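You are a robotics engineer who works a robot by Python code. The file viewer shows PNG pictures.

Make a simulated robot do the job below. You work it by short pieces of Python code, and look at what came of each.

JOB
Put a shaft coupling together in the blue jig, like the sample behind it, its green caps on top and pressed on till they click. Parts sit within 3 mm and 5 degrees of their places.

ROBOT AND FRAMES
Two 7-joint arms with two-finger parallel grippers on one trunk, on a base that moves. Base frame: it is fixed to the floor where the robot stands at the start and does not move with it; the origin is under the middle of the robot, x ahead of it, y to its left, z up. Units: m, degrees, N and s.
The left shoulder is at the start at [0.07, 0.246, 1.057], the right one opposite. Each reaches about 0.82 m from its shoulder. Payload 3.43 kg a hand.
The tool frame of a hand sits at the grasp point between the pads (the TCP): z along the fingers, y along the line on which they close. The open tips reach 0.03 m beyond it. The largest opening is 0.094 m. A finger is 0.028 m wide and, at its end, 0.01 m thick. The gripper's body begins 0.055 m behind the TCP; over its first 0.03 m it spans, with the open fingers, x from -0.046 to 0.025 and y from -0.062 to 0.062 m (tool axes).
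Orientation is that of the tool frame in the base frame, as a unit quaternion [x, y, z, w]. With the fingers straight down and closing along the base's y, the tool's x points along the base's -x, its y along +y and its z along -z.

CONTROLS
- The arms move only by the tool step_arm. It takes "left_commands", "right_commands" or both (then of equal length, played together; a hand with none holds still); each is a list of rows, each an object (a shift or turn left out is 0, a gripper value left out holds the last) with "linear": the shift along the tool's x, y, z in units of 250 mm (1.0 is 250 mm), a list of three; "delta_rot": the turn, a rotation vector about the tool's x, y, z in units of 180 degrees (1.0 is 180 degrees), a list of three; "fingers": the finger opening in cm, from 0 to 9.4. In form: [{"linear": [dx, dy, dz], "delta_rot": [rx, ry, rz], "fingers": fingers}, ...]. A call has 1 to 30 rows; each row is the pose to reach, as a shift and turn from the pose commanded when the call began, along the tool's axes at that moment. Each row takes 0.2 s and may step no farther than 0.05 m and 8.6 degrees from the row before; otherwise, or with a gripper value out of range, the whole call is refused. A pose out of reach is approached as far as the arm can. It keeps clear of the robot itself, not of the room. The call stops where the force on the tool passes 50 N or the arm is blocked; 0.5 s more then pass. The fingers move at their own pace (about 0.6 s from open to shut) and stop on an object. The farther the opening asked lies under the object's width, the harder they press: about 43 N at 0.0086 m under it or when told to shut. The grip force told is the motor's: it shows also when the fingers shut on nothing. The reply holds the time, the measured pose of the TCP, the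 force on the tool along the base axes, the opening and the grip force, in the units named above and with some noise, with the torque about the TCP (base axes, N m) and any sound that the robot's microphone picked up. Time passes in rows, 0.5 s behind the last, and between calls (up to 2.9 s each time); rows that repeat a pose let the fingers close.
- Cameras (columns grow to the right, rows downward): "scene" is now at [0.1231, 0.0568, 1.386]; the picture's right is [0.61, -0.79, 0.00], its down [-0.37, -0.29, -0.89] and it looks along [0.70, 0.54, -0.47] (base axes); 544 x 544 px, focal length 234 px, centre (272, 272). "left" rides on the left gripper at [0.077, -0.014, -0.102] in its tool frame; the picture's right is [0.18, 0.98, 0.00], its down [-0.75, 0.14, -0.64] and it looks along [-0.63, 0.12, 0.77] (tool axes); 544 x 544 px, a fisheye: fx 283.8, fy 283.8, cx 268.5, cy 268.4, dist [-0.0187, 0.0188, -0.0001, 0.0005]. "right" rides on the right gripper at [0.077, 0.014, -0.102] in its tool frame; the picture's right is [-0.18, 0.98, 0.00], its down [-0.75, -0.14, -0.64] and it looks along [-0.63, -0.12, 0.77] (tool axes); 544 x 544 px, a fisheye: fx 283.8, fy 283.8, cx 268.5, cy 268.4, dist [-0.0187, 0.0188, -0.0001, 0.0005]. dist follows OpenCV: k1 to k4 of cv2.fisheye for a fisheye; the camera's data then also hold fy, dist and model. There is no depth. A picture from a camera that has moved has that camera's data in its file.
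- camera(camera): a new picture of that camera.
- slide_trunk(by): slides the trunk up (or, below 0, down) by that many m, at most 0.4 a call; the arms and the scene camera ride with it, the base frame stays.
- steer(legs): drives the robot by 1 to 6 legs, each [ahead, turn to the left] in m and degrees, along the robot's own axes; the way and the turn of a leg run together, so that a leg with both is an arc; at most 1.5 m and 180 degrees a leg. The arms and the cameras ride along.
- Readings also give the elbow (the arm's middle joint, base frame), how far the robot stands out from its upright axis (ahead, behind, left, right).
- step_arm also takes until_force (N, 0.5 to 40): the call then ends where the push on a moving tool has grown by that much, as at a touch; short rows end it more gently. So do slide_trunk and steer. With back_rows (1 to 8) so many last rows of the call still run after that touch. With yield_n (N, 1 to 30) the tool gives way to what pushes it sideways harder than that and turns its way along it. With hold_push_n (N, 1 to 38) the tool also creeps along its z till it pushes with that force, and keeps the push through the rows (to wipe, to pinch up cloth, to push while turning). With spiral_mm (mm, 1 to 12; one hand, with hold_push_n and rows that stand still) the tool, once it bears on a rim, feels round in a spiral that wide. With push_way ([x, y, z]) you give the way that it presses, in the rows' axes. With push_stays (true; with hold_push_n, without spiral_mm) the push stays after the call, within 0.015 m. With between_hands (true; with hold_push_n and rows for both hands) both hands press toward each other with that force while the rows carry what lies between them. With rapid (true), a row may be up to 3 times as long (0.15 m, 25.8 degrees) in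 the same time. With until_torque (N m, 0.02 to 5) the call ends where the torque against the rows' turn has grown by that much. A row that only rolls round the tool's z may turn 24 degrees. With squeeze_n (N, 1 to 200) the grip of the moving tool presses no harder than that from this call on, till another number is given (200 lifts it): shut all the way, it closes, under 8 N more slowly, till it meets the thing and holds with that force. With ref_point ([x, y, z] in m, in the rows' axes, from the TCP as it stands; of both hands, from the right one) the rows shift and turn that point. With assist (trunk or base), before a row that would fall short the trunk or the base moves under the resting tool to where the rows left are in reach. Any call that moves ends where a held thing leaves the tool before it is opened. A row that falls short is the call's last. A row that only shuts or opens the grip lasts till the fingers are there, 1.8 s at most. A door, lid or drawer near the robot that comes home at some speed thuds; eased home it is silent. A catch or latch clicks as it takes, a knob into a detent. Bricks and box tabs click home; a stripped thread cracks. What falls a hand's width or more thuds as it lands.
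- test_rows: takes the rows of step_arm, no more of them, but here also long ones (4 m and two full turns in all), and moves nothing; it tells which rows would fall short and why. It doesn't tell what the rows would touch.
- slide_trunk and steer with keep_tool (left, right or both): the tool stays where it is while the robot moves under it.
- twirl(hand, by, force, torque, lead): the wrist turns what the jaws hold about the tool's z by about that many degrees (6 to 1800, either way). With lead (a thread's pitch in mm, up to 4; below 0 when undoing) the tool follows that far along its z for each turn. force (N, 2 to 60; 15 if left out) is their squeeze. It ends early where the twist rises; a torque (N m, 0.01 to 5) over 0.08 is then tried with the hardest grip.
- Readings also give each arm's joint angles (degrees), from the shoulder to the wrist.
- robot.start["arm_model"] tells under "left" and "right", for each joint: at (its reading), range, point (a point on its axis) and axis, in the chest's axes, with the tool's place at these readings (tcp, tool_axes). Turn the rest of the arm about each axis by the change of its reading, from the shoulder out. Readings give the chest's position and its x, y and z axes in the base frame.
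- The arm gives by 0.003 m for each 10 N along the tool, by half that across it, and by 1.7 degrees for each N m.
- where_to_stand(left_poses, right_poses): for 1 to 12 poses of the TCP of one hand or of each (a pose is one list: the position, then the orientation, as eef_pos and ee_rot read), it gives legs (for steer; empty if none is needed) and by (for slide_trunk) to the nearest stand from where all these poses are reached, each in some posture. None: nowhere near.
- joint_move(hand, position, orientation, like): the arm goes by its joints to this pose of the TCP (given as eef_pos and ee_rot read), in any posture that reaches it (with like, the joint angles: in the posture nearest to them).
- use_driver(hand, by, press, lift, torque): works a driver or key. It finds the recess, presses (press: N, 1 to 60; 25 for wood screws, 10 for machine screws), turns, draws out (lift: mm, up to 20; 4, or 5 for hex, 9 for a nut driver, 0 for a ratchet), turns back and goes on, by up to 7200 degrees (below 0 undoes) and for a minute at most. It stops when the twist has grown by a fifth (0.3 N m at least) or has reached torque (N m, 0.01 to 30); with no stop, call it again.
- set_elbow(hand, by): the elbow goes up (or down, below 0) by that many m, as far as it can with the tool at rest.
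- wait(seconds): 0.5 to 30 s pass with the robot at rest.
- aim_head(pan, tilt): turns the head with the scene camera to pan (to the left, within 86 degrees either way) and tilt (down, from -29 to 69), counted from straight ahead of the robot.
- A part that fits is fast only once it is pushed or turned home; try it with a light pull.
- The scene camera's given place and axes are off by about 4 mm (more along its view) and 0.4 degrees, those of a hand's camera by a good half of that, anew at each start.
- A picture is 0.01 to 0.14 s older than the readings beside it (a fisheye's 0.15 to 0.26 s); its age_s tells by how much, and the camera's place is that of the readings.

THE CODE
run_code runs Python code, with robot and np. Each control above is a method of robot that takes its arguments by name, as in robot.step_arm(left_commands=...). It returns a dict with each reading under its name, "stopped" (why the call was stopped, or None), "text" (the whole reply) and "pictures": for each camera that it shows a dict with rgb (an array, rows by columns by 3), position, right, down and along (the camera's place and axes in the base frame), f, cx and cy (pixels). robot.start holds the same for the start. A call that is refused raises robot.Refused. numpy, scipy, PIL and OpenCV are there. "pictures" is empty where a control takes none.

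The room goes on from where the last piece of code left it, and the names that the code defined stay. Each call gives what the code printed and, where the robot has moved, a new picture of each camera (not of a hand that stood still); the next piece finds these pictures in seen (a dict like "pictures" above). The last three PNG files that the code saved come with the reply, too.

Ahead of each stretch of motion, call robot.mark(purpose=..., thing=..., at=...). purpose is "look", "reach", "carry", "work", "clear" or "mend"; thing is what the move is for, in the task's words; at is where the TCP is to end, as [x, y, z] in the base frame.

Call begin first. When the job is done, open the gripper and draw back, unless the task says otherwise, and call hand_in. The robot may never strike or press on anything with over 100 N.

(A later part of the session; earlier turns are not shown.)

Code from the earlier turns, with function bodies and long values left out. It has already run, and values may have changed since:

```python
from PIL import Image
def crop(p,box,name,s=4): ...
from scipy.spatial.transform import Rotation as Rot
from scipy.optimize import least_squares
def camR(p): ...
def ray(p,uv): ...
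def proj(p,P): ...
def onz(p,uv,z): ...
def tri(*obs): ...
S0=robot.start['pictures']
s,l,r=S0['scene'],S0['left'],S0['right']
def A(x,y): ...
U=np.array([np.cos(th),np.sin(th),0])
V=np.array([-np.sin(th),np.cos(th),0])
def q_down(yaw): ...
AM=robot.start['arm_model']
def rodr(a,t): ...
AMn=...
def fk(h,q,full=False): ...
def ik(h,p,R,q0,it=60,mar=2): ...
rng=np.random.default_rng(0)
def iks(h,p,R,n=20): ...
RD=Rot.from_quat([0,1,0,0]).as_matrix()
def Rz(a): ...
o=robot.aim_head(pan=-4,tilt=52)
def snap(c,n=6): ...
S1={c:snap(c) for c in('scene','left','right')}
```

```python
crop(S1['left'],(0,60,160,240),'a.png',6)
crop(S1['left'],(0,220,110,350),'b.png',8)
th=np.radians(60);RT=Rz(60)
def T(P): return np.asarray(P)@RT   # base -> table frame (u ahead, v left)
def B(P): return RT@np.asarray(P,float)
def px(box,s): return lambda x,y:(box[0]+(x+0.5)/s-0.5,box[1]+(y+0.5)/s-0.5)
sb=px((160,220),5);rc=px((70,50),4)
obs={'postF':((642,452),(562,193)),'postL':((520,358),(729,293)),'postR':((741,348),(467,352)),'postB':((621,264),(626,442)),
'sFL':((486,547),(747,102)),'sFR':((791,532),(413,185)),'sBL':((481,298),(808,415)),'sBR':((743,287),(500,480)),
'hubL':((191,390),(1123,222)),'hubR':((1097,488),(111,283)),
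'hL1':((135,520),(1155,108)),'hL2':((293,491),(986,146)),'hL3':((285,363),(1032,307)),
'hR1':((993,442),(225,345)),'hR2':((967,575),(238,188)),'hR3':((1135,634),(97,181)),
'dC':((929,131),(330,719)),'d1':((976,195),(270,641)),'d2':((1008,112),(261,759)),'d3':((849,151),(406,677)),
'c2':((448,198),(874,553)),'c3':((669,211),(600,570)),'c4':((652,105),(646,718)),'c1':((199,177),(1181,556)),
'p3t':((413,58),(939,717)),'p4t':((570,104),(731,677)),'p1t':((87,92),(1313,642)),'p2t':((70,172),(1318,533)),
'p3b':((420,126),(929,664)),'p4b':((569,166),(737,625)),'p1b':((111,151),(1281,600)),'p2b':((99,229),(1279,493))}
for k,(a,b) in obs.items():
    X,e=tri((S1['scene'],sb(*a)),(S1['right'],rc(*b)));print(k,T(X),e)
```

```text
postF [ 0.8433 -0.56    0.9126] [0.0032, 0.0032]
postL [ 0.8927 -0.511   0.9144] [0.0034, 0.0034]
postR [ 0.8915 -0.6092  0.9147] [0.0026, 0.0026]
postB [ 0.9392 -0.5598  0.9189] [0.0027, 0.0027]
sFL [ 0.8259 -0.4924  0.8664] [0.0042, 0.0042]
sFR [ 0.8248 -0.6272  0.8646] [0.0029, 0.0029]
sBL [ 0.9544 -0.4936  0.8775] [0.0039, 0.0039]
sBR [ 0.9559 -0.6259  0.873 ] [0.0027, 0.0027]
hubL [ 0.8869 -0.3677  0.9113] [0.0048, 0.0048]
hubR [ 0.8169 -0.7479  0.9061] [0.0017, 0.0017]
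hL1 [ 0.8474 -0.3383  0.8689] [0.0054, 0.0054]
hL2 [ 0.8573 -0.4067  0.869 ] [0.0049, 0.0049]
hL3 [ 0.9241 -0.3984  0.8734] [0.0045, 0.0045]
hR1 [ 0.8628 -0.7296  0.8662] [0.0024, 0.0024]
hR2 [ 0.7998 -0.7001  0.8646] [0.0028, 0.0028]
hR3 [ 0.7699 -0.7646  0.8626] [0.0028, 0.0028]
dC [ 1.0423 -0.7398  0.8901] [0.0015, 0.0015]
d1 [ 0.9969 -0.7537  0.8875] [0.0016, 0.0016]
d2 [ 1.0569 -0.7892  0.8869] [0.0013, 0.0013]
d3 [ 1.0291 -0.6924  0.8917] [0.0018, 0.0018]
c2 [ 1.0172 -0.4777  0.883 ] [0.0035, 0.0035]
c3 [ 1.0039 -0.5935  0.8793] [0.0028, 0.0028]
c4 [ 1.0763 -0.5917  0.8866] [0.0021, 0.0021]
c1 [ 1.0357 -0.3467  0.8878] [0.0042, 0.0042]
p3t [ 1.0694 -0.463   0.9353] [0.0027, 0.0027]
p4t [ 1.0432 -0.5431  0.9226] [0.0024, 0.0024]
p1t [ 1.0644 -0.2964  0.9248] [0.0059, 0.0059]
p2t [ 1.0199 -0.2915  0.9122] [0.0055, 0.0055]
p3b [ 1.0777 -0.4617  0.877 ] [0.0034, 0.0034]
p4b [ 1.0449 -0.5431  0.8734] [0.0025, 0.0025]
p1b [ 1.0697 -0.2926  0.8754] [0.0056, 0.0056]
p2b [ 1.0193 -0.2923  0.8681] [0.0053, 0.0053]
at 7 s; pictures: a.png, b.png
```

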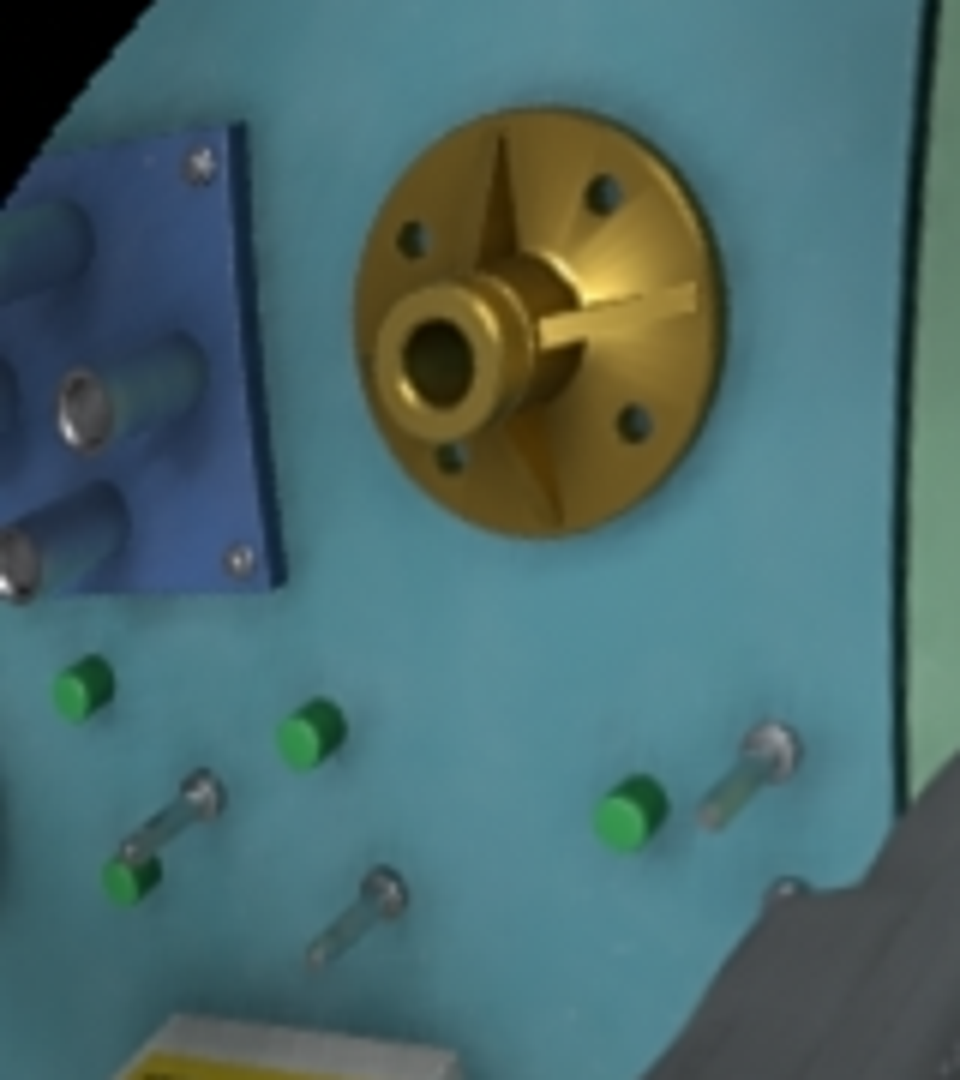

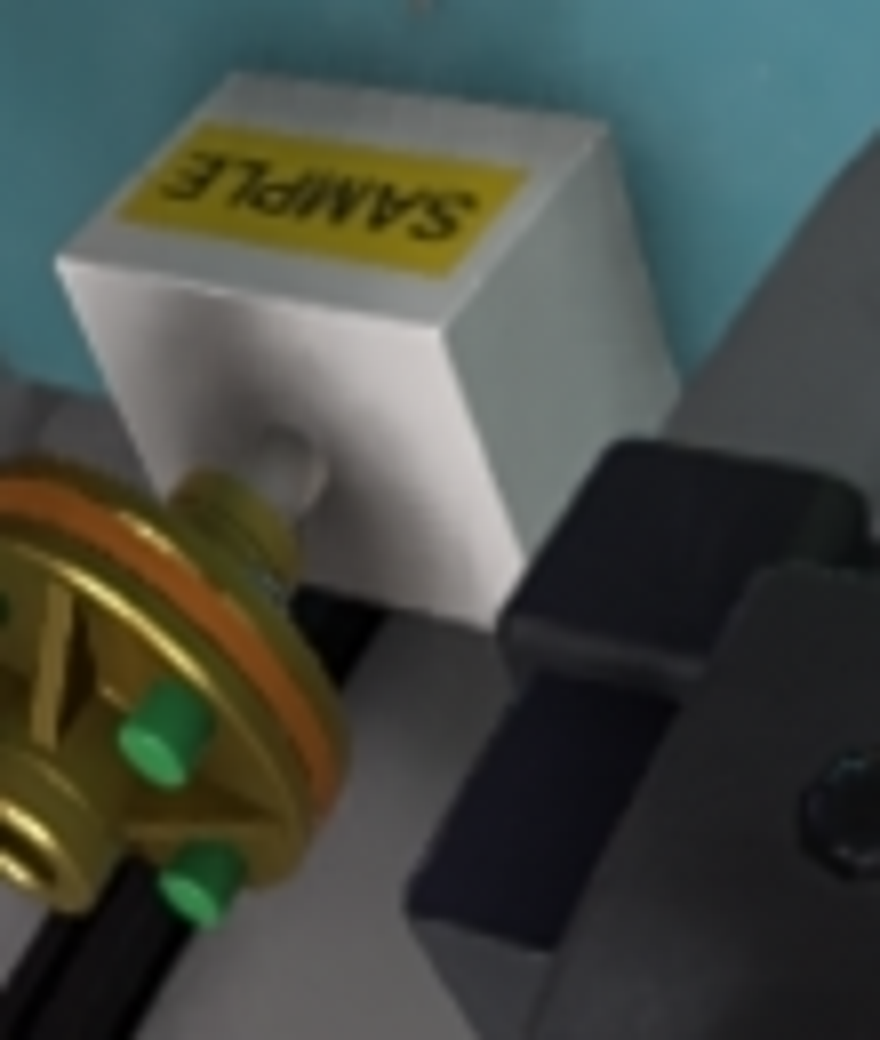

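```python
la=px((0,60),6);lb=px((0,220),8);sa=px((220,120),7)
OB=[]
for k,(a,b) in obs.items(): OB+=[('scene',S1['scene'],k,sb(*a)),('right',S1['right'],k,rc(*b))]
for k,a in dict(postL=(86,409),postB=(14,564),sFL=(200,163),sBL=(238,560),hubL=(438,362),hL1=(603,193),hL2=(413,239),hL3=(451,456),c3=(75,697),c2=(301,745),c1=(622,822),c4=(123,882),p4t=(129,852),p3t=(316,959),p2t=(710,816),p4b=(202,795),p3b=(383,894),p2b=(771,753)).items(): OB.append(('left',S1['left'],k,la(*a)))
for k,a,b in [('bTL',(107,585),(440,328)),('bTR',(503,571),(57,258)),('bBL',(134,769),(608,126)),('bBR',(488,756),(234,72)),('scap',(167,216),(152,758))]: OB+=[('scene',S1['scene'],k,sa(*a)),('left',S1['left'],k,lb(*b))]
OB+=[('right',S1['right'],'bBL',rc(975,779)),('right',S1['right'],'bBR',rc(676,822))]
CAL={c:np.zeros(6) for c in('scene','left','right')}
def corr(p,e):
    R=camR(p);q=dict(p);q['position']=np.array(p['position'])+R@e[:3]
    R2=R@Rot.from_rotvec(e[3:]).as_matrix();q['right'],q['down'],q['along']=R2.T;return q
names=sorted({o[2] for o in OB})
X0=np.array([tri(*[(o[1],o[3]) for o in OB if o[2]==n])[0] for n in names])
groups=[['postF','postL','postR','postB'],['sFL','sFR','sBL','sBR'],['hubL','hubR'],['hL1','hL2','hL3','hR1','hR2','hR3'],['dC','d1','d2','d3'],['c1','c2','c3','c4'],['p1t','p2t','p3t','p4t'],['p1b','p2b','p3b','p4b'],['bBL','bBR']]
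def res(x):
    E={c:x[6*i:6*i+6] for i,c in enumerate(CAL)};X=dict(zip(names,x[18:].reshape(-1,3)))
    pc={c:corr(S1[c],E[c]) for c in E}
    r=[(proj(pc[c],X[k])-uv)/0.3 for c,p,k,uv in OB]
    for c in E:
        f=1 if c=='scene' else .55
        r.append(E[c]/(f*np.array([.003,.003,.005,.005,.005,.005])))
    for g in groups:
        z=np.array([X[k][2] for k in g]);r.append((z-z.mean())/0.0003)
    return np.concatenate(r)
sol=least_squares(res,np.r_[np.zeros(18),X0.ravel()],x_scale=0.003)
print(sol.cost,sol.x[:18].reshape(3,6))
for i,c in enumerate(CAL): CAL[c]=sol.x[6*i:6*i+6]
W={n:T(x) for n,x in zip(names,sol.x[18:].reshape(-1,3))}
for n in names: print(n,W[n])
sc=corr(S1['scene'],CAL['scene'])
for uv in[(131,388),(426,370),(349,196),(183,200)]: print(T(onz(sc,uv,W['bBL'][2])))
print(T([0.6724,0.1644,1.0576]))
```

```text
52.87432747358459 [[ 0.0027  0.0004  0.0022 -0.0067  0.0046 -0.0089]
 [-0.0002 -0.0003  0.0041  0.0014 -0.0011  0.0025]
 [ 0.0007  0.0004 -0.0049 -0.0015  0.0037  0.0008]]
bBL [ 1.1671 -0.4452  0.8479]
bBR [ 1.166  -0.6039  0.8479]
bTL [ 1.1652 -0.4442  0.945 ]
bTR [ 1.1669 -0.6045  0.9446]
c1 [ 1.0501 -0.3396  0.8615]
c2 [ 1.0286 -0.4783  0.8613]
c3 [ 1.0126 -0.5989  0.8612]
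c4 [ 1.0933 -0.5984  0.8613]
d1 [ 1.0027 -0.7627  0.875 ]
d2 [ 1.0643 -0.7987  0.875 ]
d3 [ 1.0383 -0.7015  0.875 ]
dC [ 1.0512 -0.7497  0.875 ]
hL1 [ 0.8466 -0.3367  0.8583]
hL2 [ 0.857  -0.4067  0.8583]
hL3 [ 0.9271 -0.3969  0.8583]
hR1 [ 0.8631 -0.7358  0.8583]
hR2 [ 0.7985 -0.7052  0.8583]
hR3 [ 0.7683 -0.7698  0.8583]
hubL [ 0.8871 -0.3666  0.9019]
hubR [ 0.8157 -0.7527  0.9019]
p1b [ 1.0836 -0.2837  0.8511]
p1t [ 1.0815 -0.2854  0.8981]
p2b [ 1.0264 -0.2865  0.8511]
p2t [ 1.0261 -0.2861  0.898 ]
p3b [ 1.0944 -0.4612  0.8511]
p3t [ 1.0955 -0.4613  0.8982]
p4b [ 1.0575 -0.5468  0.8512]
p4t [ 1.058  -0.5472  0.8981]
postB [ 0.9434 -0.5636  0.9051]
postF [ 0.8427 -0.5631  0.905 ]
postL [ 0.8934 -0.513   0.905 ]
postR [ 0.8927 -0.6137  0.9051]
sBL [ 0.9605 -0.4955  0.8594]
sBR [ 0.9604 -0.6315  0.8593]
sFL [ 0.8246 -0.4944  0.8593]
sFR [ 0.8236 -0.6308  0.8592]
scap [ 1.2042 -0.479   1.0719]
[ 0.7215 -0.2469  0.8479]
[ 0.7188 -0.8385  0.8479]
[ 1.3228 -0.84    0.8479]
[ 1.3287 -0.2455  0.8479]
[ 0.4786 -0.5001  1.0576]
at 7 s; pictures: none, as the robot has not moved
```

```python
crop(S1['scene'],(150,0,330,190),'a.png',6)
crop(S1['left'],(40,170,480,400),'b.png',3)
crop(S0['scene'],(140,90,250,270),'c.png',6)
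```

```text
at 7 s; pictures: a.png, b.png, c.png
```

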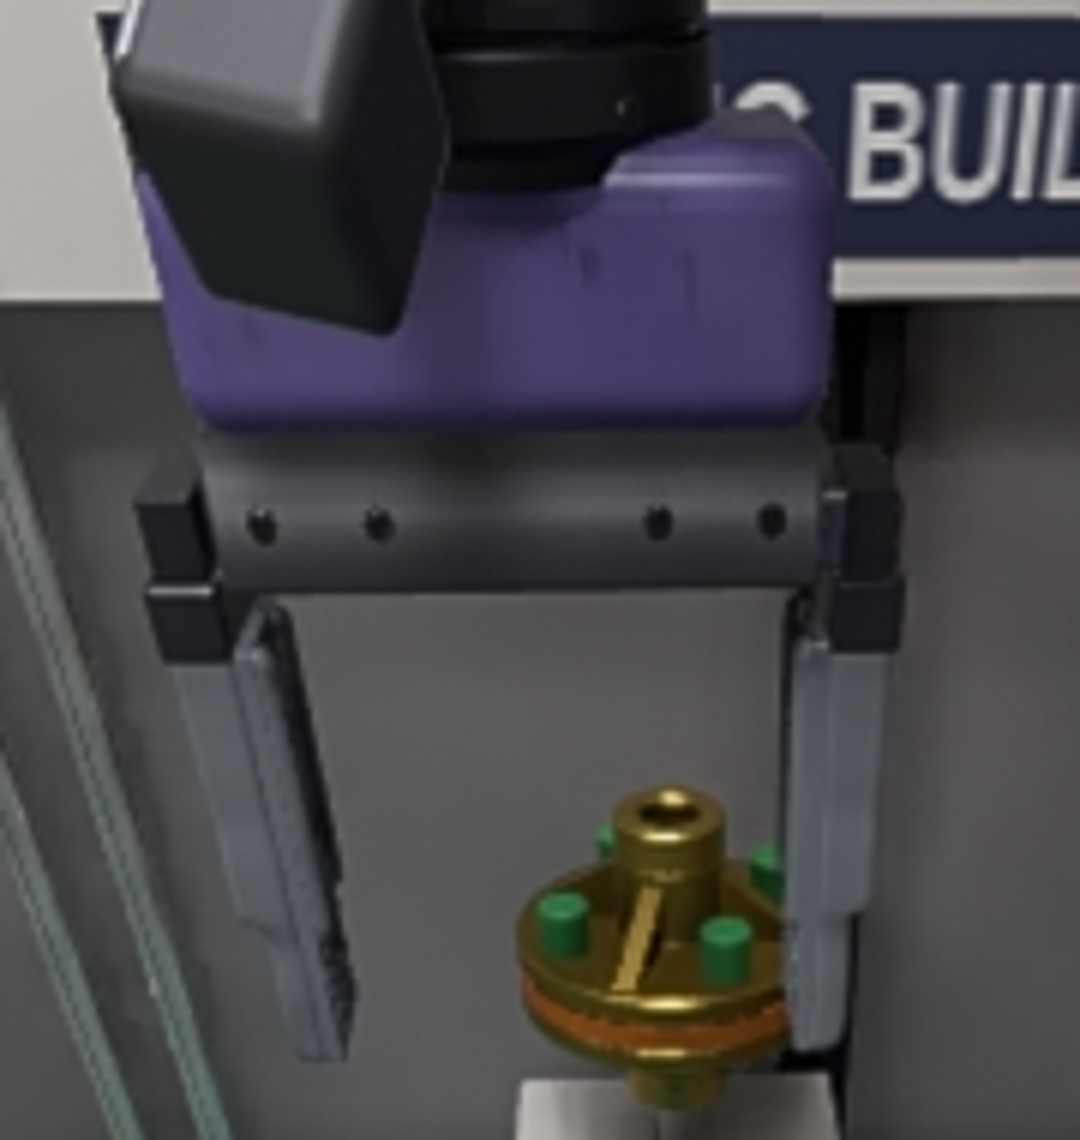

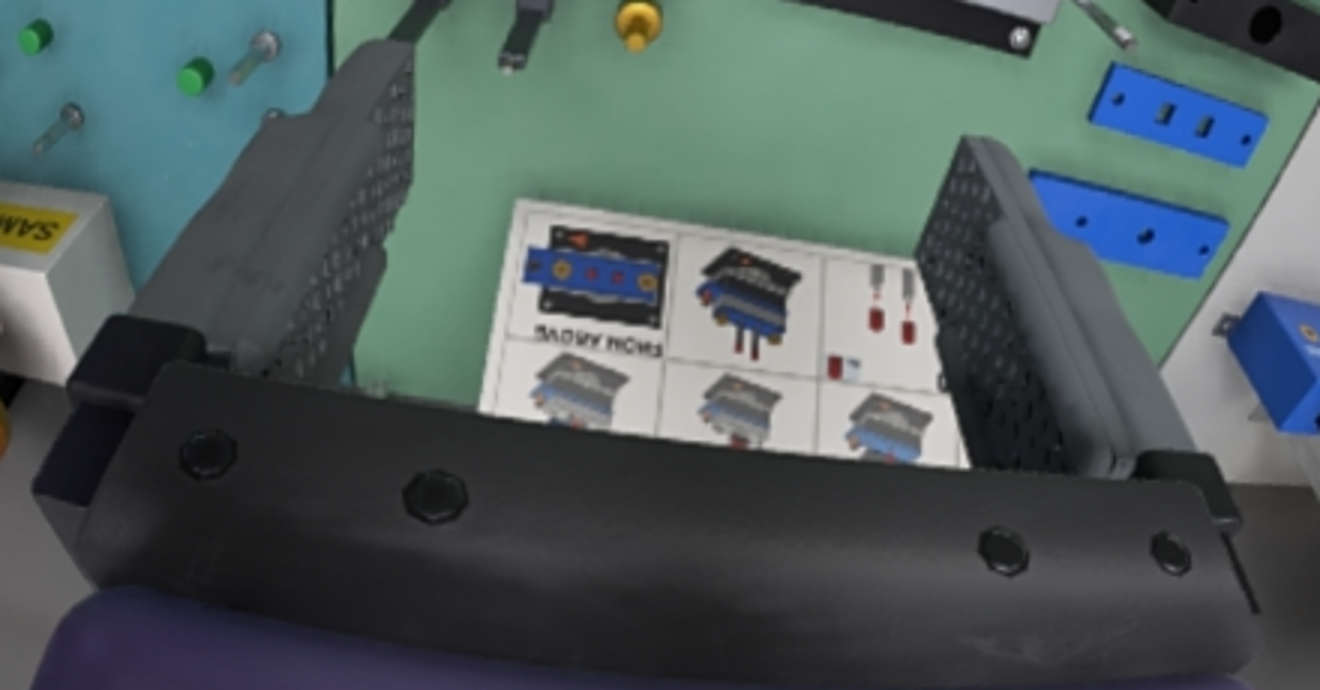

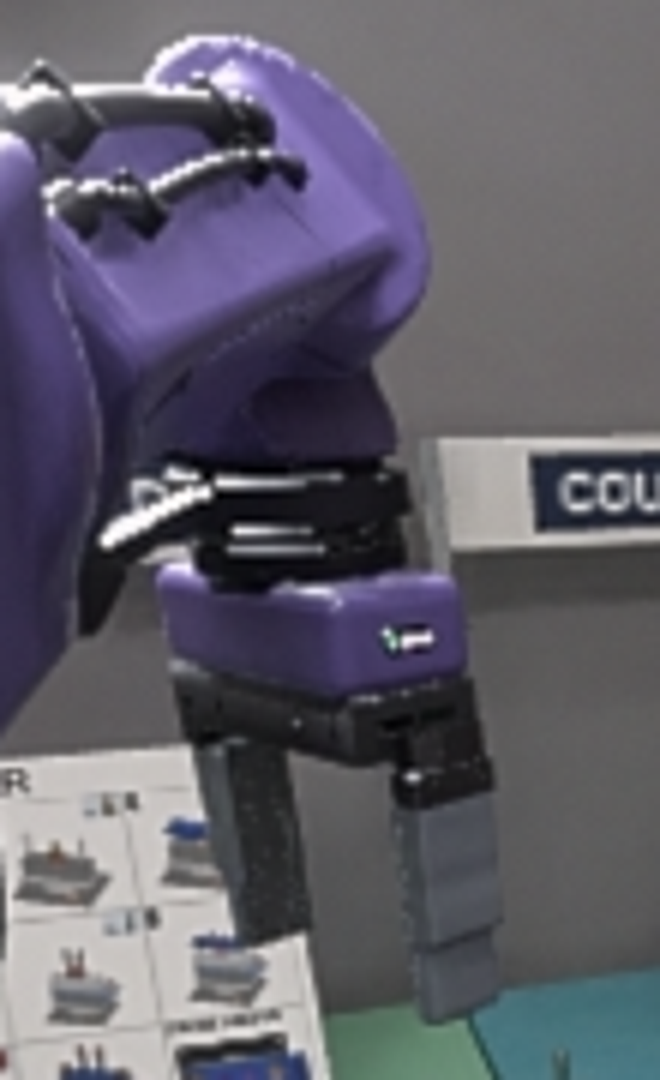

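```python
last=o
def pose(h,o=None):
    o=o or last
    return np.array(o[h+'_eef_pos']),Rot.from_quat(o[h+'_ee_rot']).as_matrix()
pR,RR=pose('right');f=px((150,0),6)
def ontool(uv,x):
    oo,d=ray(sc,uv);oo=RR.T@(oo-pR);d=RR.T@d;return oo+d*(x-oo[0])/d[0]
for n,xy,x in [('tipL out',(303,1058),.0125),('tipL in',(345,1058),.0125),('tipR in',(790,1050),.0125),('tipR out',(836,1048),.0125),('stepL',(240,922),.014),('stepL2',(272,935),.0125),('stepR',(866,912),.014),('stepR2',(846,918),.0125),('rootL',(176,663),.014),('rootR',(886,655),.014),('railL',(222,595),.02),('railR',(815,585),.02),('purL',(185,400),.025),('purR',(830,400),.025),('purRt',(835,170),.025),('neck',(715,60),0.005)]:
    print(n,ontool(f(*xy),x))
def circ(P):
    P=np.array(P)[:,:2];a=np.linalg.lstsq(np.c_[2*P,np.ones(len(P))],(P**2).sum(1),rcond=None)[0];return a[:2],np.sqrt(a[2]+a[0]**2+a[1]**2)
print('disc',circ([T(onz(sc,sa(*x),0.875)) for x in[(709,865),(850,766),(1058,910),(920,1018),(780,968),(985,810)]]))
lc=corr(S1['left'],CAL['left'])
print('fl',circ([T(onz(lc,la(*x),0.857)) for x in[(355,320),(535,110),(720,320),(545,538),(410,165),(670,480)]]))
print('hub',circ([T(onz(lc,la(*x),0.902)) for x in[(374,365),(440,283),(503,360),(438,443)]]))
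print('rib',[np.linalg.norm(T(onz(lc,la(*x),0.857))[:2]-W['hubL'][:2]) for x in[(502,130),(697,296),(560,525)]])
CH=np.array([0.4786,-0.5001,1.0576])
def Rhor(az,up):  # hand at azimuth az from the thing, fingers pointing to it; tool y = up*Z
    z=-np.array([np.cos(np.radians(az)),np.sin(np.radians(az)),0]);y=np.array([0,0,up*1.]);return np.array([np.cross(y,z),y,z]).T
def show(h,P,R,ch=CH,n=40):
    ss=iks(h,np.array(P)-ch,R,n);print(h,P,len(ss))
    for q in sorted(ss,key=lambda q:(q[5]>0,q[1]))[::max(1,len(ss)//8)]: print('   ',q.round(),'elb',fk(h,q,True)[2][3]+ch)
import warnings;warnings.simplefilter('ignore')
show('left',(0.816,-0.753,0.915),Rz(-45)@RD)
for up in(1,-1):
    show('right',(1.038,-0.824,0.869),Rhor(-100,up))
    show('right',(0.893-0.03,-0.563-0.074,0.92),Rhor(-112,up))
```

```text
tipL out [0.0125 0.0556 0.03  ]
tipL in [0.0125 0.0469 0.0302]
tipR in [ 0.0125 -0.048   0.031 ]
tipR out [ 0.0125 -0.058   0.0308]
stepL [0.014  0.0608 0.0008]
stepL2 [0.0125 0.0557 0.0041]
stepR [ 0.014  -0.0618  0.0013]
stepR2 [ 0.0125 -0.0581  0.0031]
rootL [ 0.014   0.0601 -0.0427]
rootR [ 0.014  -0.0616 -0.0426]
railL [ 0.02    0.0483 -0.0539]
railR [ 0.02   -0.0479 -0.0545]
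purL [ 0.025   0.046  -0.0789]
purR [ 0.025  -0.0483 -0.0787]
purRt [ 0.025  -0.0474 -0.1025]
neck [ 0.005  -0.0323 -0.1109]
disc (array([ 1.051 , -0.7497]), np.float64(0.06840549915727372))
fl (array([ 0.8873, -0.3653]), np.float64(0.06804495329673142))
hub (array([ 0.8872, -0.3671]), np.float64(0.02334649424076336))
rib [np.float64(0.06202656745121214), np.float64(0.06217659207890936), np.float64(0.06378911103183696)]
left (0.816, -0.753, 0.915) 0
right (1.038, -0.824, 0.869) 19
    [  37.    9. -143.   64.  -28. -162.   83.] elb [ 0.7361 -0.8113  0.8449]
    [ 107.   41.   10.   64.   94. -114.   -9.] elb [ 0.768  -0.934   1.0943]
    [ 84.  61.  65.  64.  46. -96.  -0.] elb [ 0.7094 -0.9871  1.0267]
    [ 69.  63.  87.  64.  34. -95.   5.] elb [ 0.6964 -0.9905  1.0003]
    [ 104.   20.  -22.   64. -149.  145.   70.] elb [ 0.8162 -0.8535  1.0977]
    [ 107.   29.   -8.   64. -152.  129.   83.] elb [ 0.7962 -0.8921  1.1037]
    [ 107.   40.    7.   64. -160.  116.   94.] elb [ 0.772  -0.9289  1.0964]
    [ 36.  54. 144.  64. 123.  99. 143.] elb [ 0.676  -0.9714  0.924 ]
    [ 55.  62. 109.  64. 145.  95. 134.] elb [ 0.6866 -0.9885  0.9737]
    [ 71.  63.  85.  64. 158.  95. 127.] elb [ 0.6975 -0.9904  1.0027]
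right (0.863, -0.6369999999999999, 0.92) 16
    [ 136.   -5.  -15.  137.  153. -131.  -39.] elb [ 0.7712 -0.7273  1.2441]
    [144.  38.  -7. 137. 103. -76. -67.] elb [ 0.7039 -0.9289  1.2228]
    [ 58.  90.  93. 137.  33. -30. -43.] elb [ 0.5733 -1.0362  1.0437]
    [ 41.  90. 109. 137.  33. -30. -43.] elb [ 0.5735 -1.0362  1.044 ]
    [  6.  90. 145. 137.  33. -30. -43.] elb [ 0.5741 -1.0362  1.045 ]
    [ 131.  -19.  -19.  137. -133.  156.   32.] elb [ 0.7752 -0.6619  1.2194]
    [   5.   90.  145.  137. -162.   30.  121.] elb [ 0.574  -1.0362  1.0452]
    [ 156.  139.    6.  137.  101.   52. -170.] elb [ 0.4892 -0.9397  0.8481]
right (1.038, -0.824, 0.869) 19
    [  37.    9. -143.   64.  -28. -162.  -97.] elb [ 0.7361 -0.8113  0.8449]
    [ 103.   16.  -27.   64.  160. -153. -168.] elb [ 0.8225 -0.8385  1.0918]
    [ 103.   17.  -25.   64.  156. -151. -170.] elb [ 0.8206 -0.8432  1.0938]
    [  36.   54.  145.   64.    3.  -99. -156.] elb [ 0.676  -0.9701  0.9219]
    [  43.   58.  130.   64.   12.  -97. -162.] elb [ 0.6795 -0.9811  0.9458]
    [  36.   11. -145.   64.   14.  157.  -58.] elb [ 0.7322 -0.8167  0.8432]
    [ 101.   13.  -31.   64. -152.  162. -124.] elb [ 0.8267 -0.8271  1.086 ]
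    [ 102.   15.  -29.   64. -150.  157. -120.] elb [ 0.8243 -0.8337  1.0896]
    [ 107.   31.   -6.   64. -153.  127.  -95.] elb [ 0.793  -0.8976  1.1032]
    [ 50.  61. 118.  64. 140.  95. -44.] elb [ 0.6836 -0.986   0.9623]
right (0.863, -0.6369999999999999, 0.92) 16
    [ 138.    5.  -13.  137.  138. -116.  131.] elb [ 0.7625 -0.7767  1.2526]
    [  5.  90. 145. 137.  33. -30. 137.] elb [ 0.5741 -1.0362  1.0449]
    [  5.  90. 145. 137.  33. -30. 137.] elb [ 0.5741 -1.0362  1.045 ]
    [ 153.  116.    4.  137.  -27.  -33. -170.] elb [ 0.5183 -1.0075  0.9323]
    [ 139.    8.  -12.  137. -119.  112. -125.] elb [ 0.759  -0.7915  1.2535]
    [ 148.   67.   -3.  137. -132.   47.  -90.] elb [ 0.6326 -1.0136  1.1372]
    [   5.   90.  145.  137. -162.   30.  -59.] elb [ 0.574  -1.0362  1.0452]
    [151. 105.   3. 137. 162.  28. -27.] elb [ 0.54   -1.0269  0.9799]
at 7 s; pictures: none, as the robot has not moved
```

```python
from PIL import ImageDraw
def overlay(p,box,s,name,pts=(),lines=()):
    im=Image.fromarray(p['rgb']).crop(box);im=im.resize((im.width*s,im.height*s),Image.BICUBIC);d=ImageDraw.Draw(im)
    g=lambda P:(proj(p,P)-box[:2]+0.5)*s-0.5
    for P in pts:
        x,y=g(P);d.line([x-5,y,x+5,y],fill='red');d.line([x,y-5,x,y+5],fill='red')
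    for L in lines: d.line([tuple(x) for x in g(np.array(L))],fill='red')
    im.save(name)
q=AMn['left']['at'];p,R,pts,axs=fk('left',q,True);c0=np.array([-0.0006,0.0004,1.0562])
w=pts[5]+c0;s0=corr(S0['scene'],CAL['scene'])
a=np.linspace(0,2*np.pi,50)
overlay(s0,(110,80,250,270),5,'a.png',[w,p+c0],[[w,w+0.08*axs[5]],[w,pts[4]+c0]]+[w+rr*(np.outer(np.cos(a),s0['right'])+np.outer(np.sin(a),s0['down'])) for rr in(0.04,0.06,0.08)])
def hous(h,q):
    p,R,pts,axs=fk(h,q,True);a=axs[5];return a*(-1 if a@R[:,2]>0 else 1)
def show(h,P,R,ch=CH,n=40,k=8):
    ss=iks(h,np.array(P)-ch,R,n);print(h,P,len(ss))
    for q in sorted(ss,key=lambda q:(q[5]>0,q[1]))[::max(1,len(ss)//k)]: print('   ',q.round(),'elb',(fk(h,q,True)[2][3]+ch).round(2),'hous',hous(h,q).round(2))
show('right',(1.038,-0.824,0.869),Rhor(-100,1))
show('right',(0.893-0.03,-0.563-0.074,0.92),Rhor(-112,1),n=80)
def Ry(a): return Rot.from_euler('y',a,degrees=True).as_matrix()
def Rx(a): return Rot.from_euler('x',a,degrees=True).as_matrix()
def Rdn(yaw,tilt=0): return Rz(yaw)@Ry(-tilt)@RD   # tilt>0: fingers point ahead
for t in(15,30,45): show('left',(0.816,-0.753+0.02*t/45,0.905),Rdn(-70,t),k=4)
```

```text
right (1.038, -0.824, 0.869) 19
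    [  37.    9. -143.   64.  -28. -162.   83.] elb [ 0.74 -0.81  0.84] hous [-0.93 -0.34  0.11]
    [  36.   10. -144.   64.  -29. -159.   80.] elb [ 0.73 -0.82  0.84] hous [-0.93 -0.34  0.16]
    [ 104.   18.  -24.   64.  152. -148.    8.] elb [ 0.82 -0.85  1.1 ] hous [-0.2  -0.47  0.86]
    [ 36.  54. 143.  64.   4. -99.  23.] elb [ 0.68 -0.97  0.92] hous [-0.42 -0.43  0.8 ]
    [ 44.  59. 129.  64.  12. -96.  17.] elb [ 0.68 -0.98  0.95] hous [-0.34 -0.45  0.83]
    [ 80.  62.  71.  64.  43. -96.   1.] elb [ 0.71 -0.99  1.02] hous [-0.1  -0.49  0.87]
    [ 101.   13.  -31.   64. -152.  161.   56.] elb [ 0.83 -0.83  1.09] hous [-0.8  -0.37  0.48]
    [ 108.   35.   -0.   64. -156.  121.   89.] elb [ 0.78 -0.91  1.1 ] hous [-0.94 -0.34  0.02]
    [ 42.  58. 132.  64. 132.  97. 139.] elb [ 0.68 -0.98  0.94] hous [-0.64 -0.39 -0.66]
    [ 74.  63.  80.  64. 160.  95. 126.] elb [ 0.7  -0.99  1.01] hous [-0.78 -0.37 -0.51]
right (0.863, -0.6369999999999999, 0.92) 47
    [ 134.  -11.  -17.  137.  162. -139.  -31.] elb [ 0.77 -0.7   1.24] hous [ 0.23 -0.63  0.74]
    [147.  55.  -5. 137.  87. -59. -69.] elb [ 0.66 -0.98  1.18] hous [ 0.56 -0.77  0.32]
    [ 69.  90.  82. 137.  32. -30. -42.] elb [ 0.57 -1.04  1.04] hous [ 0.35 -0.68  0.64]
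    [ 82.  90.  68. 137.  32. -30. -42.] elb [ 0.57 -1.04  1.04] hous [ 0.35 -0.68  0.64]
    [  6.  90. 145. 137.  33. -30. -43.] elb [ 0.57 -1.04  1.05] hous [ 0.36 -0.69  0.63]
    [144.  92.   7. 137.  27. -29. -38.] elb [ 0.57 -1.04  1.03] hous [ 0.31 -0.66  0.68]
    [ 132.  -18.  -19.  137. -131.  153.   34.] elb [ 0.78 -0.67  1.22] hous [-0.63 -0.28  0.72]
    [151. 105.   3. 137. 162.  28. 153.] elb [ 0.54 -1.03  0.98] hous [-0.55 -0.32 -0.77]
    [151. 105.   3. 137. 162.  28. 153.] elb [ 0.54 -1.03  0.98] hous [-0.55 -0.32 -0.77]
    [ 157.  144.    7.  137.   95.   57. -169.] elb [ 0.49 -0.92  0.83] hous [-0.04 -0.52 -0.85]
left (0.816, -0.7463333333333333, 0.905) 14
    [125. -21.  71.  81. -39. -63.  38.] elb [ 0.77 -0.38  1.2 ] hous [-0.86  0.38  0.34]
    [  69.  -21.  109.   81.  -79. -122.   64.] elb [ 0.8  -0.38  0.97] hous [-0.65  0.7   0.28]
    [125. -21.  71.  81. -39. -63.  38.] elb [ 0.77 -0.38  1.2 ] hous [-0.86  0.38  0.34]
    [ 69. -21. 109.  81.  17. 121. 161.] elb [ 0.8  -0.38  0.98] hous [0.63 0.66 0.41]
    [ 79. -19. 103.  81.  34. 111. 170.] elb [ 0.81 -0.37  1.01] hous [0.71 0.55 0.44]
left (0.816, -0.7396666666666667, 0.905) 9
    [144. -21.  60.  97. -33. -25.  25.] elb [ 0.71 -0.38  1.26] hous [-0.93  0.26  0.25]
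    [143. -21.  60.  97. -34. -25.  25.] elb [ 0.72 -0.38  1.26] hous [-0.93  0.27  0.25]
    [118. -10.  74.  97. -70. -50.  53.] elb [ 0.8  -0.33  1.18] hous [-0.78  0.61  0.09]
    [ 76.  -8. 101.  97. -90. -94.  60.] elb [ 0.82 -0.33  0.99] hous [-0.72  0.7   0.06]
    [  84.   -7.   96.   96.   43.   86. -170.] elb [ 0.83 -0.32  1.03] hous [0.76 0.4  0.51]
left (0.816, -0.733, 0.905) 9
    [  34.  -13.  119.  108. -123. -105.   42.] elb [ 0.72 -0.34  0.84] hous [-0.87  0.5  -0.06]
    [  89.    1.   87.  108. -106.  -63.   65.] elb [ 0.84 -0.28  1.05] hous [-0.65  0.73 -0.2 ]
    [150. -21.  56. 108.  13.   6. -35.] elb [ 0.7  -0.38  1.28] hous [-0.67 -0.24  0.71]
    [ 47.  -7. 113. 108.   4.  97. 170.] elb [ 0.76 -0.32  0.87] hous [0.64 0.72 0.25]
    [  66.   -1.  102.  108.   22.   82. -170.] elb [ 0.82 -0.29  0.95] hous [0.72 0.52 0.46]
at 7 s; pictures: a.png
```

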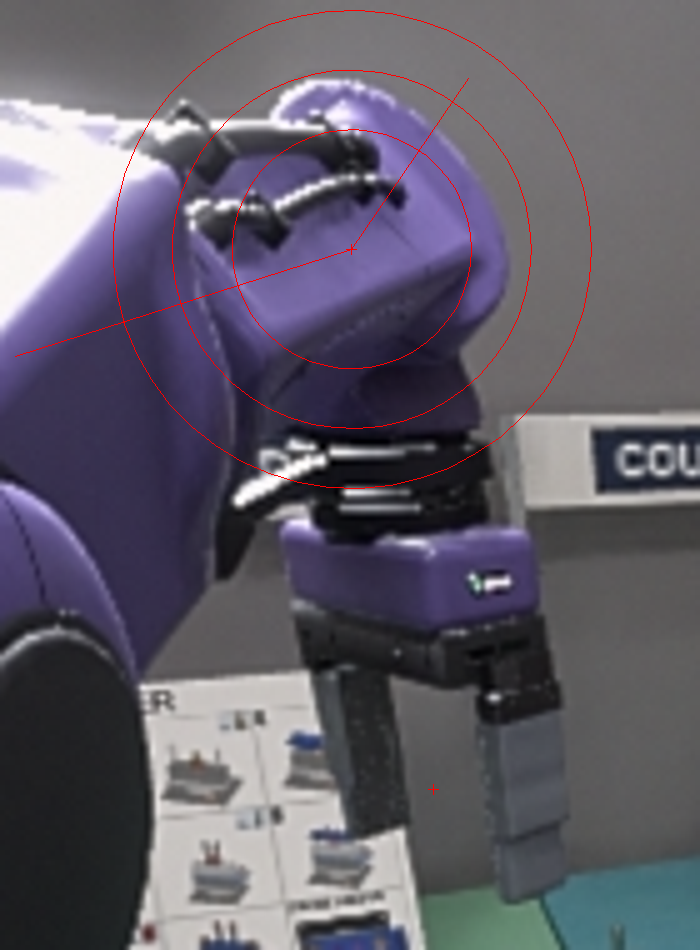

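```python
from scipy.spatial.transform import Slerp
def tp(h,o=None):
    p,R=pose(h,o);return T(p),RT.T@R
def path(h,wps,v=0.04,w=7.5,blend=0.03,n=None,start=None):
    # wps: list of (pos,R or None,fingers cm or None) in the table frame
    p0,R0=start or tp(h);P=[p0];Rs=[R0];F=[last[h+'_gripper_width']*100];useF=any(x[2] is not None for x in wps)
    for p,R,f in wps:
        P.append(np.array(p,float));Rs.append(Rs[-1] if R is None else R);F.append(F[-1] if f is None else f)
    P=np.array(P);L=np.linalg.norm(np.diff(P,axis=0),axis=1)
    An=np.array([np.degrees(Rot.from_matrix(a.T@b).magnitude()) for a,b in zip(Rs,Rs[1:])])
    c=np.maximum(np.maximum(L/v,An/w),1e-3);S=np.r_[0,np.cumsum(c)];tot=S[-1]
    sl=Slerp(S,Rot.from_matrix(Rs))
    lin=lambda s:np.array([np.interp(s,S,P[:,k]) for k in range(3)])
    def at(s):
        for i in range(1,len(P)-1):
            a=min(0.5,blend/max(L[i-1],1e-6))*c[i-1];b=min(0.5,blend/max(L[i],1e-6))*c[i]
            if S[i]-a<s<S[i]+b:
                t=(s-S[i]+a)/(a+b);return (1-t)**2*lin(S[i]-a)+2*t*(1-t)*P[i]+t*t*lin(S[i]+b)
        return lin(s)
    def prof(n):
        i=np.arange(n);return np.minimum(1,np.minimum((i+1)/2.5,(n-i)/3.0))
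    if n is None:
        n=1
        while tot/prof(n).sum()*prof(n).max()>1 or prof(n).sum()<tot: n+=1
    ss=np.minimum(np.cumsum(prof(n))/prof(n).sum()*tot,tot);rows=[]
    for s_ in ss:
        r={'linear':(R0.T@(at(s_)-p0)/0.25).tolist(),'delta_rot':(Rot.from_matrix(R0.T@sl(s_).as_matrix()).as_rotvec()/np.pi).tolist()}
        if useF: r['fingers']=float(np.clip(np.interp(s_,S,F),0,9.4))
        rows.append(r)
    return rows
def rep(h,o=None):
    o=o or last;p,R=tp(h,o)
    ex=[x for x in o['text'].split('\n') if not x.startswith(('left_','right_','time_s','trunk travel','robot x','stands','chest','head pan'))]
    print(h,'p',p,'z',R[:,2].round(3),'y',R[:,1].round(3),'F',T(o[h+'_wrist_force']).round(1),'M',T(o[h+'_moment']).round(2),'w',o[h+'_gripper_width'],o[h+'_gripper_force'],'q',o[h+'_joint angles'],'chz',o['chest position'][2],o['stopped'],ex)
def do(o):
    global last
    last={**last,**o};return o
def go(h,wps,v=0.04,w=7.5,blend=0.03,n=None,**kw):
    o=do(robot.step_arm(**{h+'_commands':path(h,wps,v,w,blend,n)},**kw));rep(h);return o
def test(h,wps,**k):
    print(robot.test_rows(**{h+'_commands':path(h,wps,**k)})['text'])
def grip(h,f,**kw):
    o=do(robot.step_arm(**{h+'_commands':[{'fingers':f}]},**kw));rep(h);return o
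def mark(p,t,at): robot.mark(purpose=p,thing=t,at=B(at).round(4).tolist())
def tsnap(c,n=5):
    p=snap(c,n)
    for k in('position','right','down','along'): p[k]=T(p[k])
    p['cam']=c;return p
def cc(p): return corr(p,CAL[p['cam']])
test('left',[((1.026,-0.286,0.955),Rdn(0),3.2),((1.026,-0.286,0.9),None,None),((0.843,-0.563,0.95),None,None)],n=20)
test('left',[((1.094,-0.461,0.9),Rdn(0),3.2),((0.893,-0.614,0.95),None,None),((1.058,-0.547,0.9),None,None)],n=20)
mark('reach','bolt',(1.026,-0.286,0.9))
go('left',[((1.026,-0.286,1.0),Rdn(0),3.2),((1.026,-0.286,0.955),None,None)])
PL={}
PL['a']=tsnap('left');crop(PL['a'],(0,0,544,330),'a.png',3)
```

```text
every row is in reach
every row is in reach
left p [ 1.0279 -0.286   0.9551] z [ 0.002 -0.001 -1.   ] y [-0.004  1.    -0.001] F [ 0.8 -0.2 -0.4] M [-0.02  0.02 -0.01] w 0.0319 0.0 q [148.5, -11.4, -5.2, 89.1, 34.0, -71.0, 14.0] chz 1.0577 None ["left joints allow a turn about the tool's z of: [290.0, -30.0]"]
at 10 s; pictures: scene, left, a.png
```

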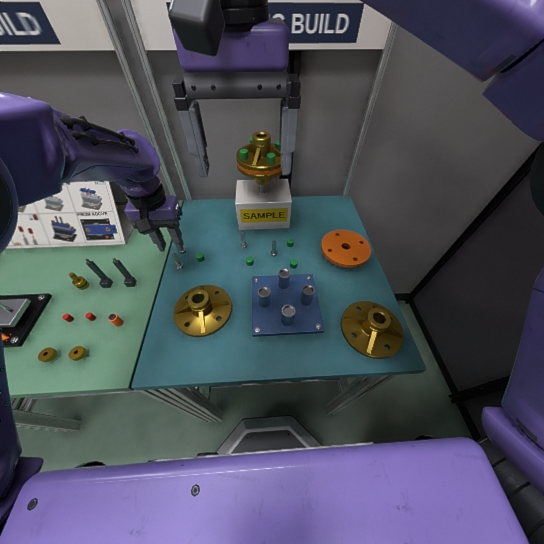

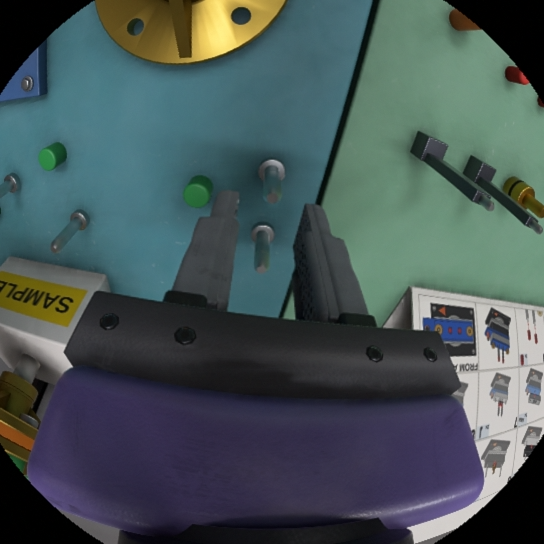

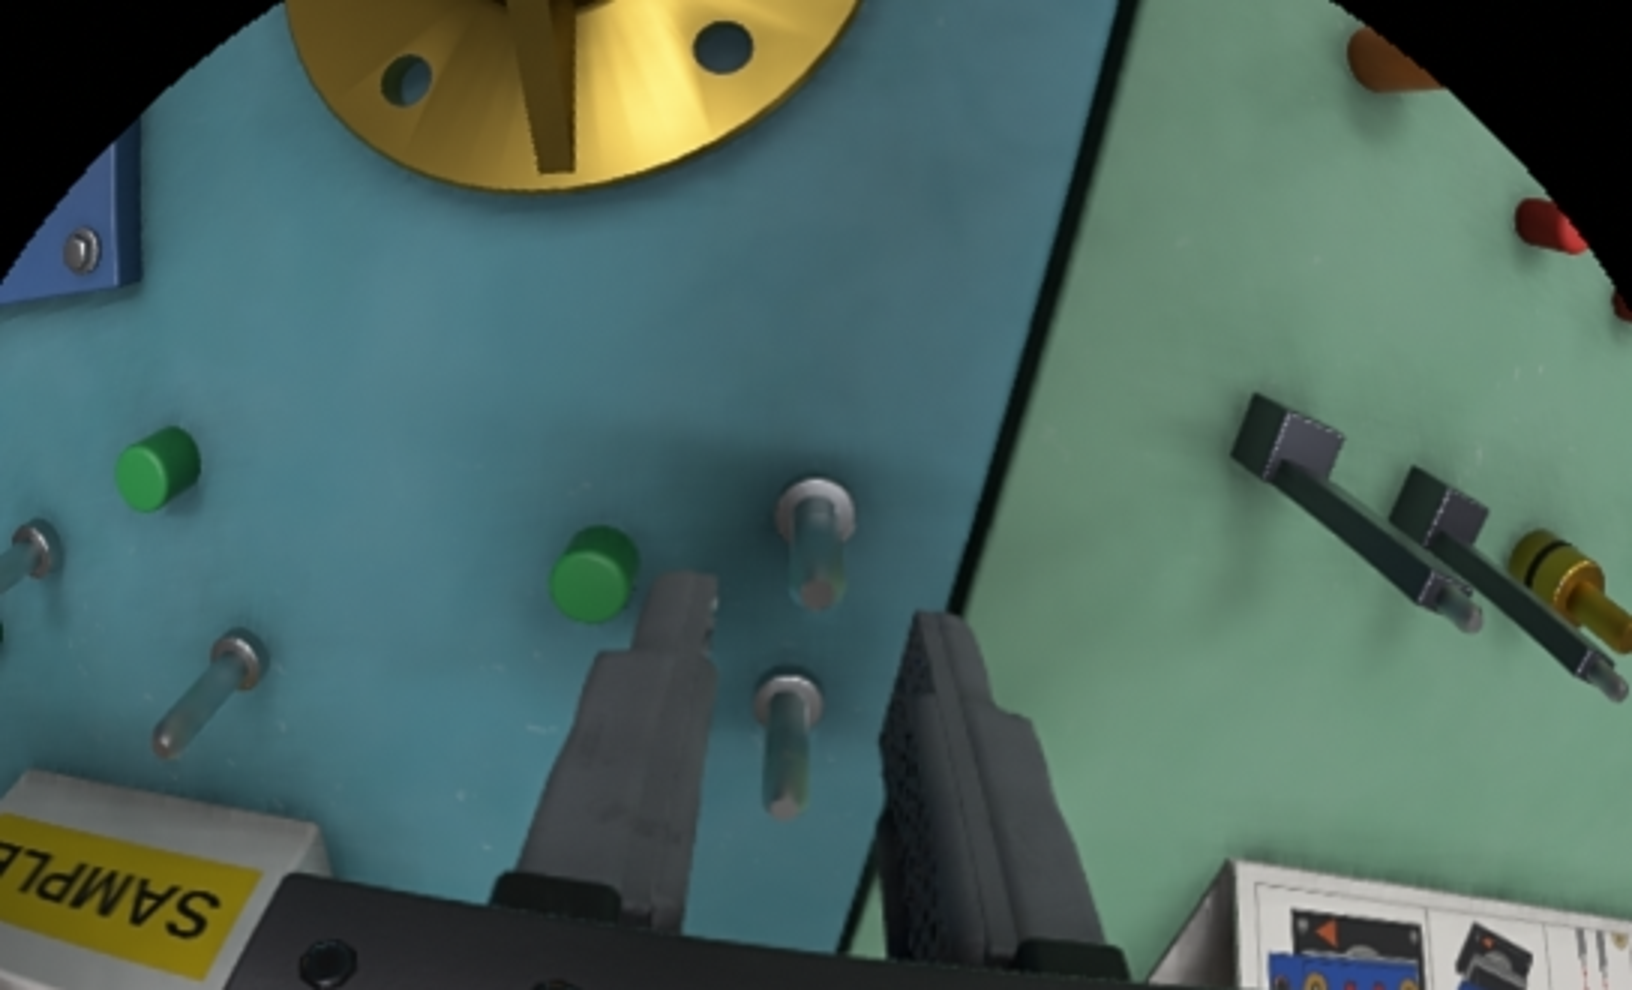

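```python
def totab(p,c):
    p=dict(p)
    for k in('position','right','down','along'): p[k]=T(p[k])
    p['cam']=c;return p
for c in S1: PL['1'+c]=totab(S1[c],c)
O2=[('1'+c,k,np.array(uv),0.35) for c,p,k,uv in OB]
def add(pk,f,sig=0.4,**kw):
    global O2
    O2=[x for x in O2 if not(x[0]==pk and x[1] in kw)]
    for k,xy in kw.items(): O2.append((pk,k,np.array(f(*xy)),sig))
def BA(pr=True):
    names=sorted({x[1] for x in O2});pks=sorted({x[0] for x in O2});ni={n:i for i,n in enumerate(names)}
    for n in names:
        if n not in W: W[n]=tri(*[(cc(PL[x[0]]),x[2]) for x in O2 if x[1]==n])[0]
    by={pk:([ni[x[1]] for x in O2 if x[0]==pk],np.array([x[2] for x in O2 if x[0]==pk]),np.array([x[3] for x in O2 if x[0]==pk])) for pk in pks}
    N=len(names)
    def res(x):
        E={c:x[6*i:6*i+6] for i,c in enumerate(CAL)};X=x[18:18+3*N].reshape(-1,3);D=x[18+3*N:].reshape(-1,6);r=[]
        for j,pk in enumerate(pks):
            i,uv,sg=by[pk];r.append(((proj(corr(PL[pk],E[PL[pk]['cam']]+D[j]),X[i])-uv)/sg[:,None]).ravel())
        r.append((D/[.0003,.0003,.0003,.001,.001,.001]).ravel())
        for c in E: r.append(E[c]/((1 if c=='scene' else .55)*np.array([.003,.003,.005,.005,.005,.005])))
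        for g in groups:
            z=np.array([X[ni[k],2] for k in g if k in ni]);r.append((z-z.mean())/0.0002)
        return np.concatenate(r)
    sol=least_squares(res,np.r_[np.concatenate(list(CAL.values())),np.array([W[n] for n in names]).ravel(),np.zeros(6*len(pks))],x_scale=0.002,loss='soft_l1',f_scale=2)
    for i,c in enumerate(CAL): CAL[c]=sol.x[6*i:6*i+6]
    for n in names: W[n]=sol.x[18+3*ni[n]:21+3*ni[n]]
    print('cost',sol.cost,len(O2));print(sol.x[:18].reshape(3,6))
    if pr:
        for g in groups: print(' '.join(f'{k}{W[k]}' for k in g if k in ni))
    for pk,k,uv,sg in O2:
        e=proj(cc(PL[pk]),W[k])-uv
        if np.abs(e).max()>1.3: print('  bad',pk,k,e)
f=px((0,0),3)
add('a',f,p2t=(817,594),p1t=(784,805),p3t=(166,744),c1=(589,587),c2=(142,479),sBL=(78,251),hL3=(406,81))
add('a',f,1.0,p2b=(815,515),p1b=(788,701),p3b=(240,659),bBL=(316,823),bBR=(25,772))
BA()
for i in range(5): print(robot.camera(camera='left')['pictures']['left']['position'],robot.camera(camera='left')['pictures']['left']['along'])
crop(PL['a'],(170,140,340,290),'a.png',7)
```

```text
cost 54.76727981457998 106
[[ 0.0022  0.0009  0.0029 -0.0066  0.0025 -0.0085]
 [-0.0009  0.0002  0.0021  0.0012  0.0028  0.0028]
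 [ 0.0013 -0.0001 -0.0043 -0.0001  0.005   0.0012]]
postF[ 0.8424 -0.5615  0.9046] postL[ 0.893  -0.5115  0.9046] postR[ 0.8924 -0.6119  0.9046] postB[ 0.943  -0.5619  0.9046]
sFL[ 0.8242 -0.4928  0.8593] sFR[ 0.8233 -0.6289  0.8593] sBL[ 0.9603 -0.4941  0.8593] sBR[ 0.9597 -0.6295  0.8593]
hubL[ 0.8865 -0.3653  0.9019] hubR[ 0.8155 -0.7505  0.9018]
hL1[ 0.846  -0.3353  0.858 ] hL2[ 0.8565 -0.4052  0.858 ] hL3[ 0.9265 -0.3949  0.8579] hR1[ 0.8628 -0.7337  0.858 ] hR2[ 0.7984 -0.7033  0.858 ] hR3[ 0.7683 -0.7678  0.858 ]
dC[ 1.0505 -0.7473  0.8747] d1[ 1.0021 -0.7603  0.8747] d2[ 1.0635 -0.7961  0.8747] d3[ 1.0376 -0.6992  0.8747]
c1[ 1.0502 -0.3383  0.861 ] c2[ 1.0277 -0.4767  0.861 ] c3[ 1.012  -0.5969  0.8609] c4[ 1.0926 -0.5963  0.8609]
p1t[ 1.0831 -0.2819  0.8961] p2t[ 1.0265 -0.2846  0.8962] p3t[ 1.0944 -0.4593  0.8961] p4t[ 1.0582 -0.5457  0.8961]
p1b[ 1.083  -0.2817  0.8504] p2b[ 1.026  -0.2848  0.8504] p3b[ 1.0938 -0.4593  0.8504] p4b[ 1.057  -0.5449  0.8504]
bBL[ 1.1662 -0.4434  0.8473] bBR[ 1.1653 -0.6019  0.8473]
  bad 1scene p3t [-0.0937  2.0024]
  bad a p3t [-0.901   1.3385]
  bad a bBL [0.301  2.1075]
[0.7355 0.6728 1.056 ] [ 0.2129  0.607  -0.7656]
[0.7355 0.6728 1.056 ] [ 0.2129  0.607  -0.7656]
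[0.7355 0.6728 1.056 ] [ 0.2129  0.607  -0.7656]
[0.7355 0.6728 1.056 ] [ 0.2129  0.607  -0.7656]
[0.7355 0.6728 1.056 ] [ 0.2129  0.607  -0.7656]
at 10 s; pictures: a.png
```

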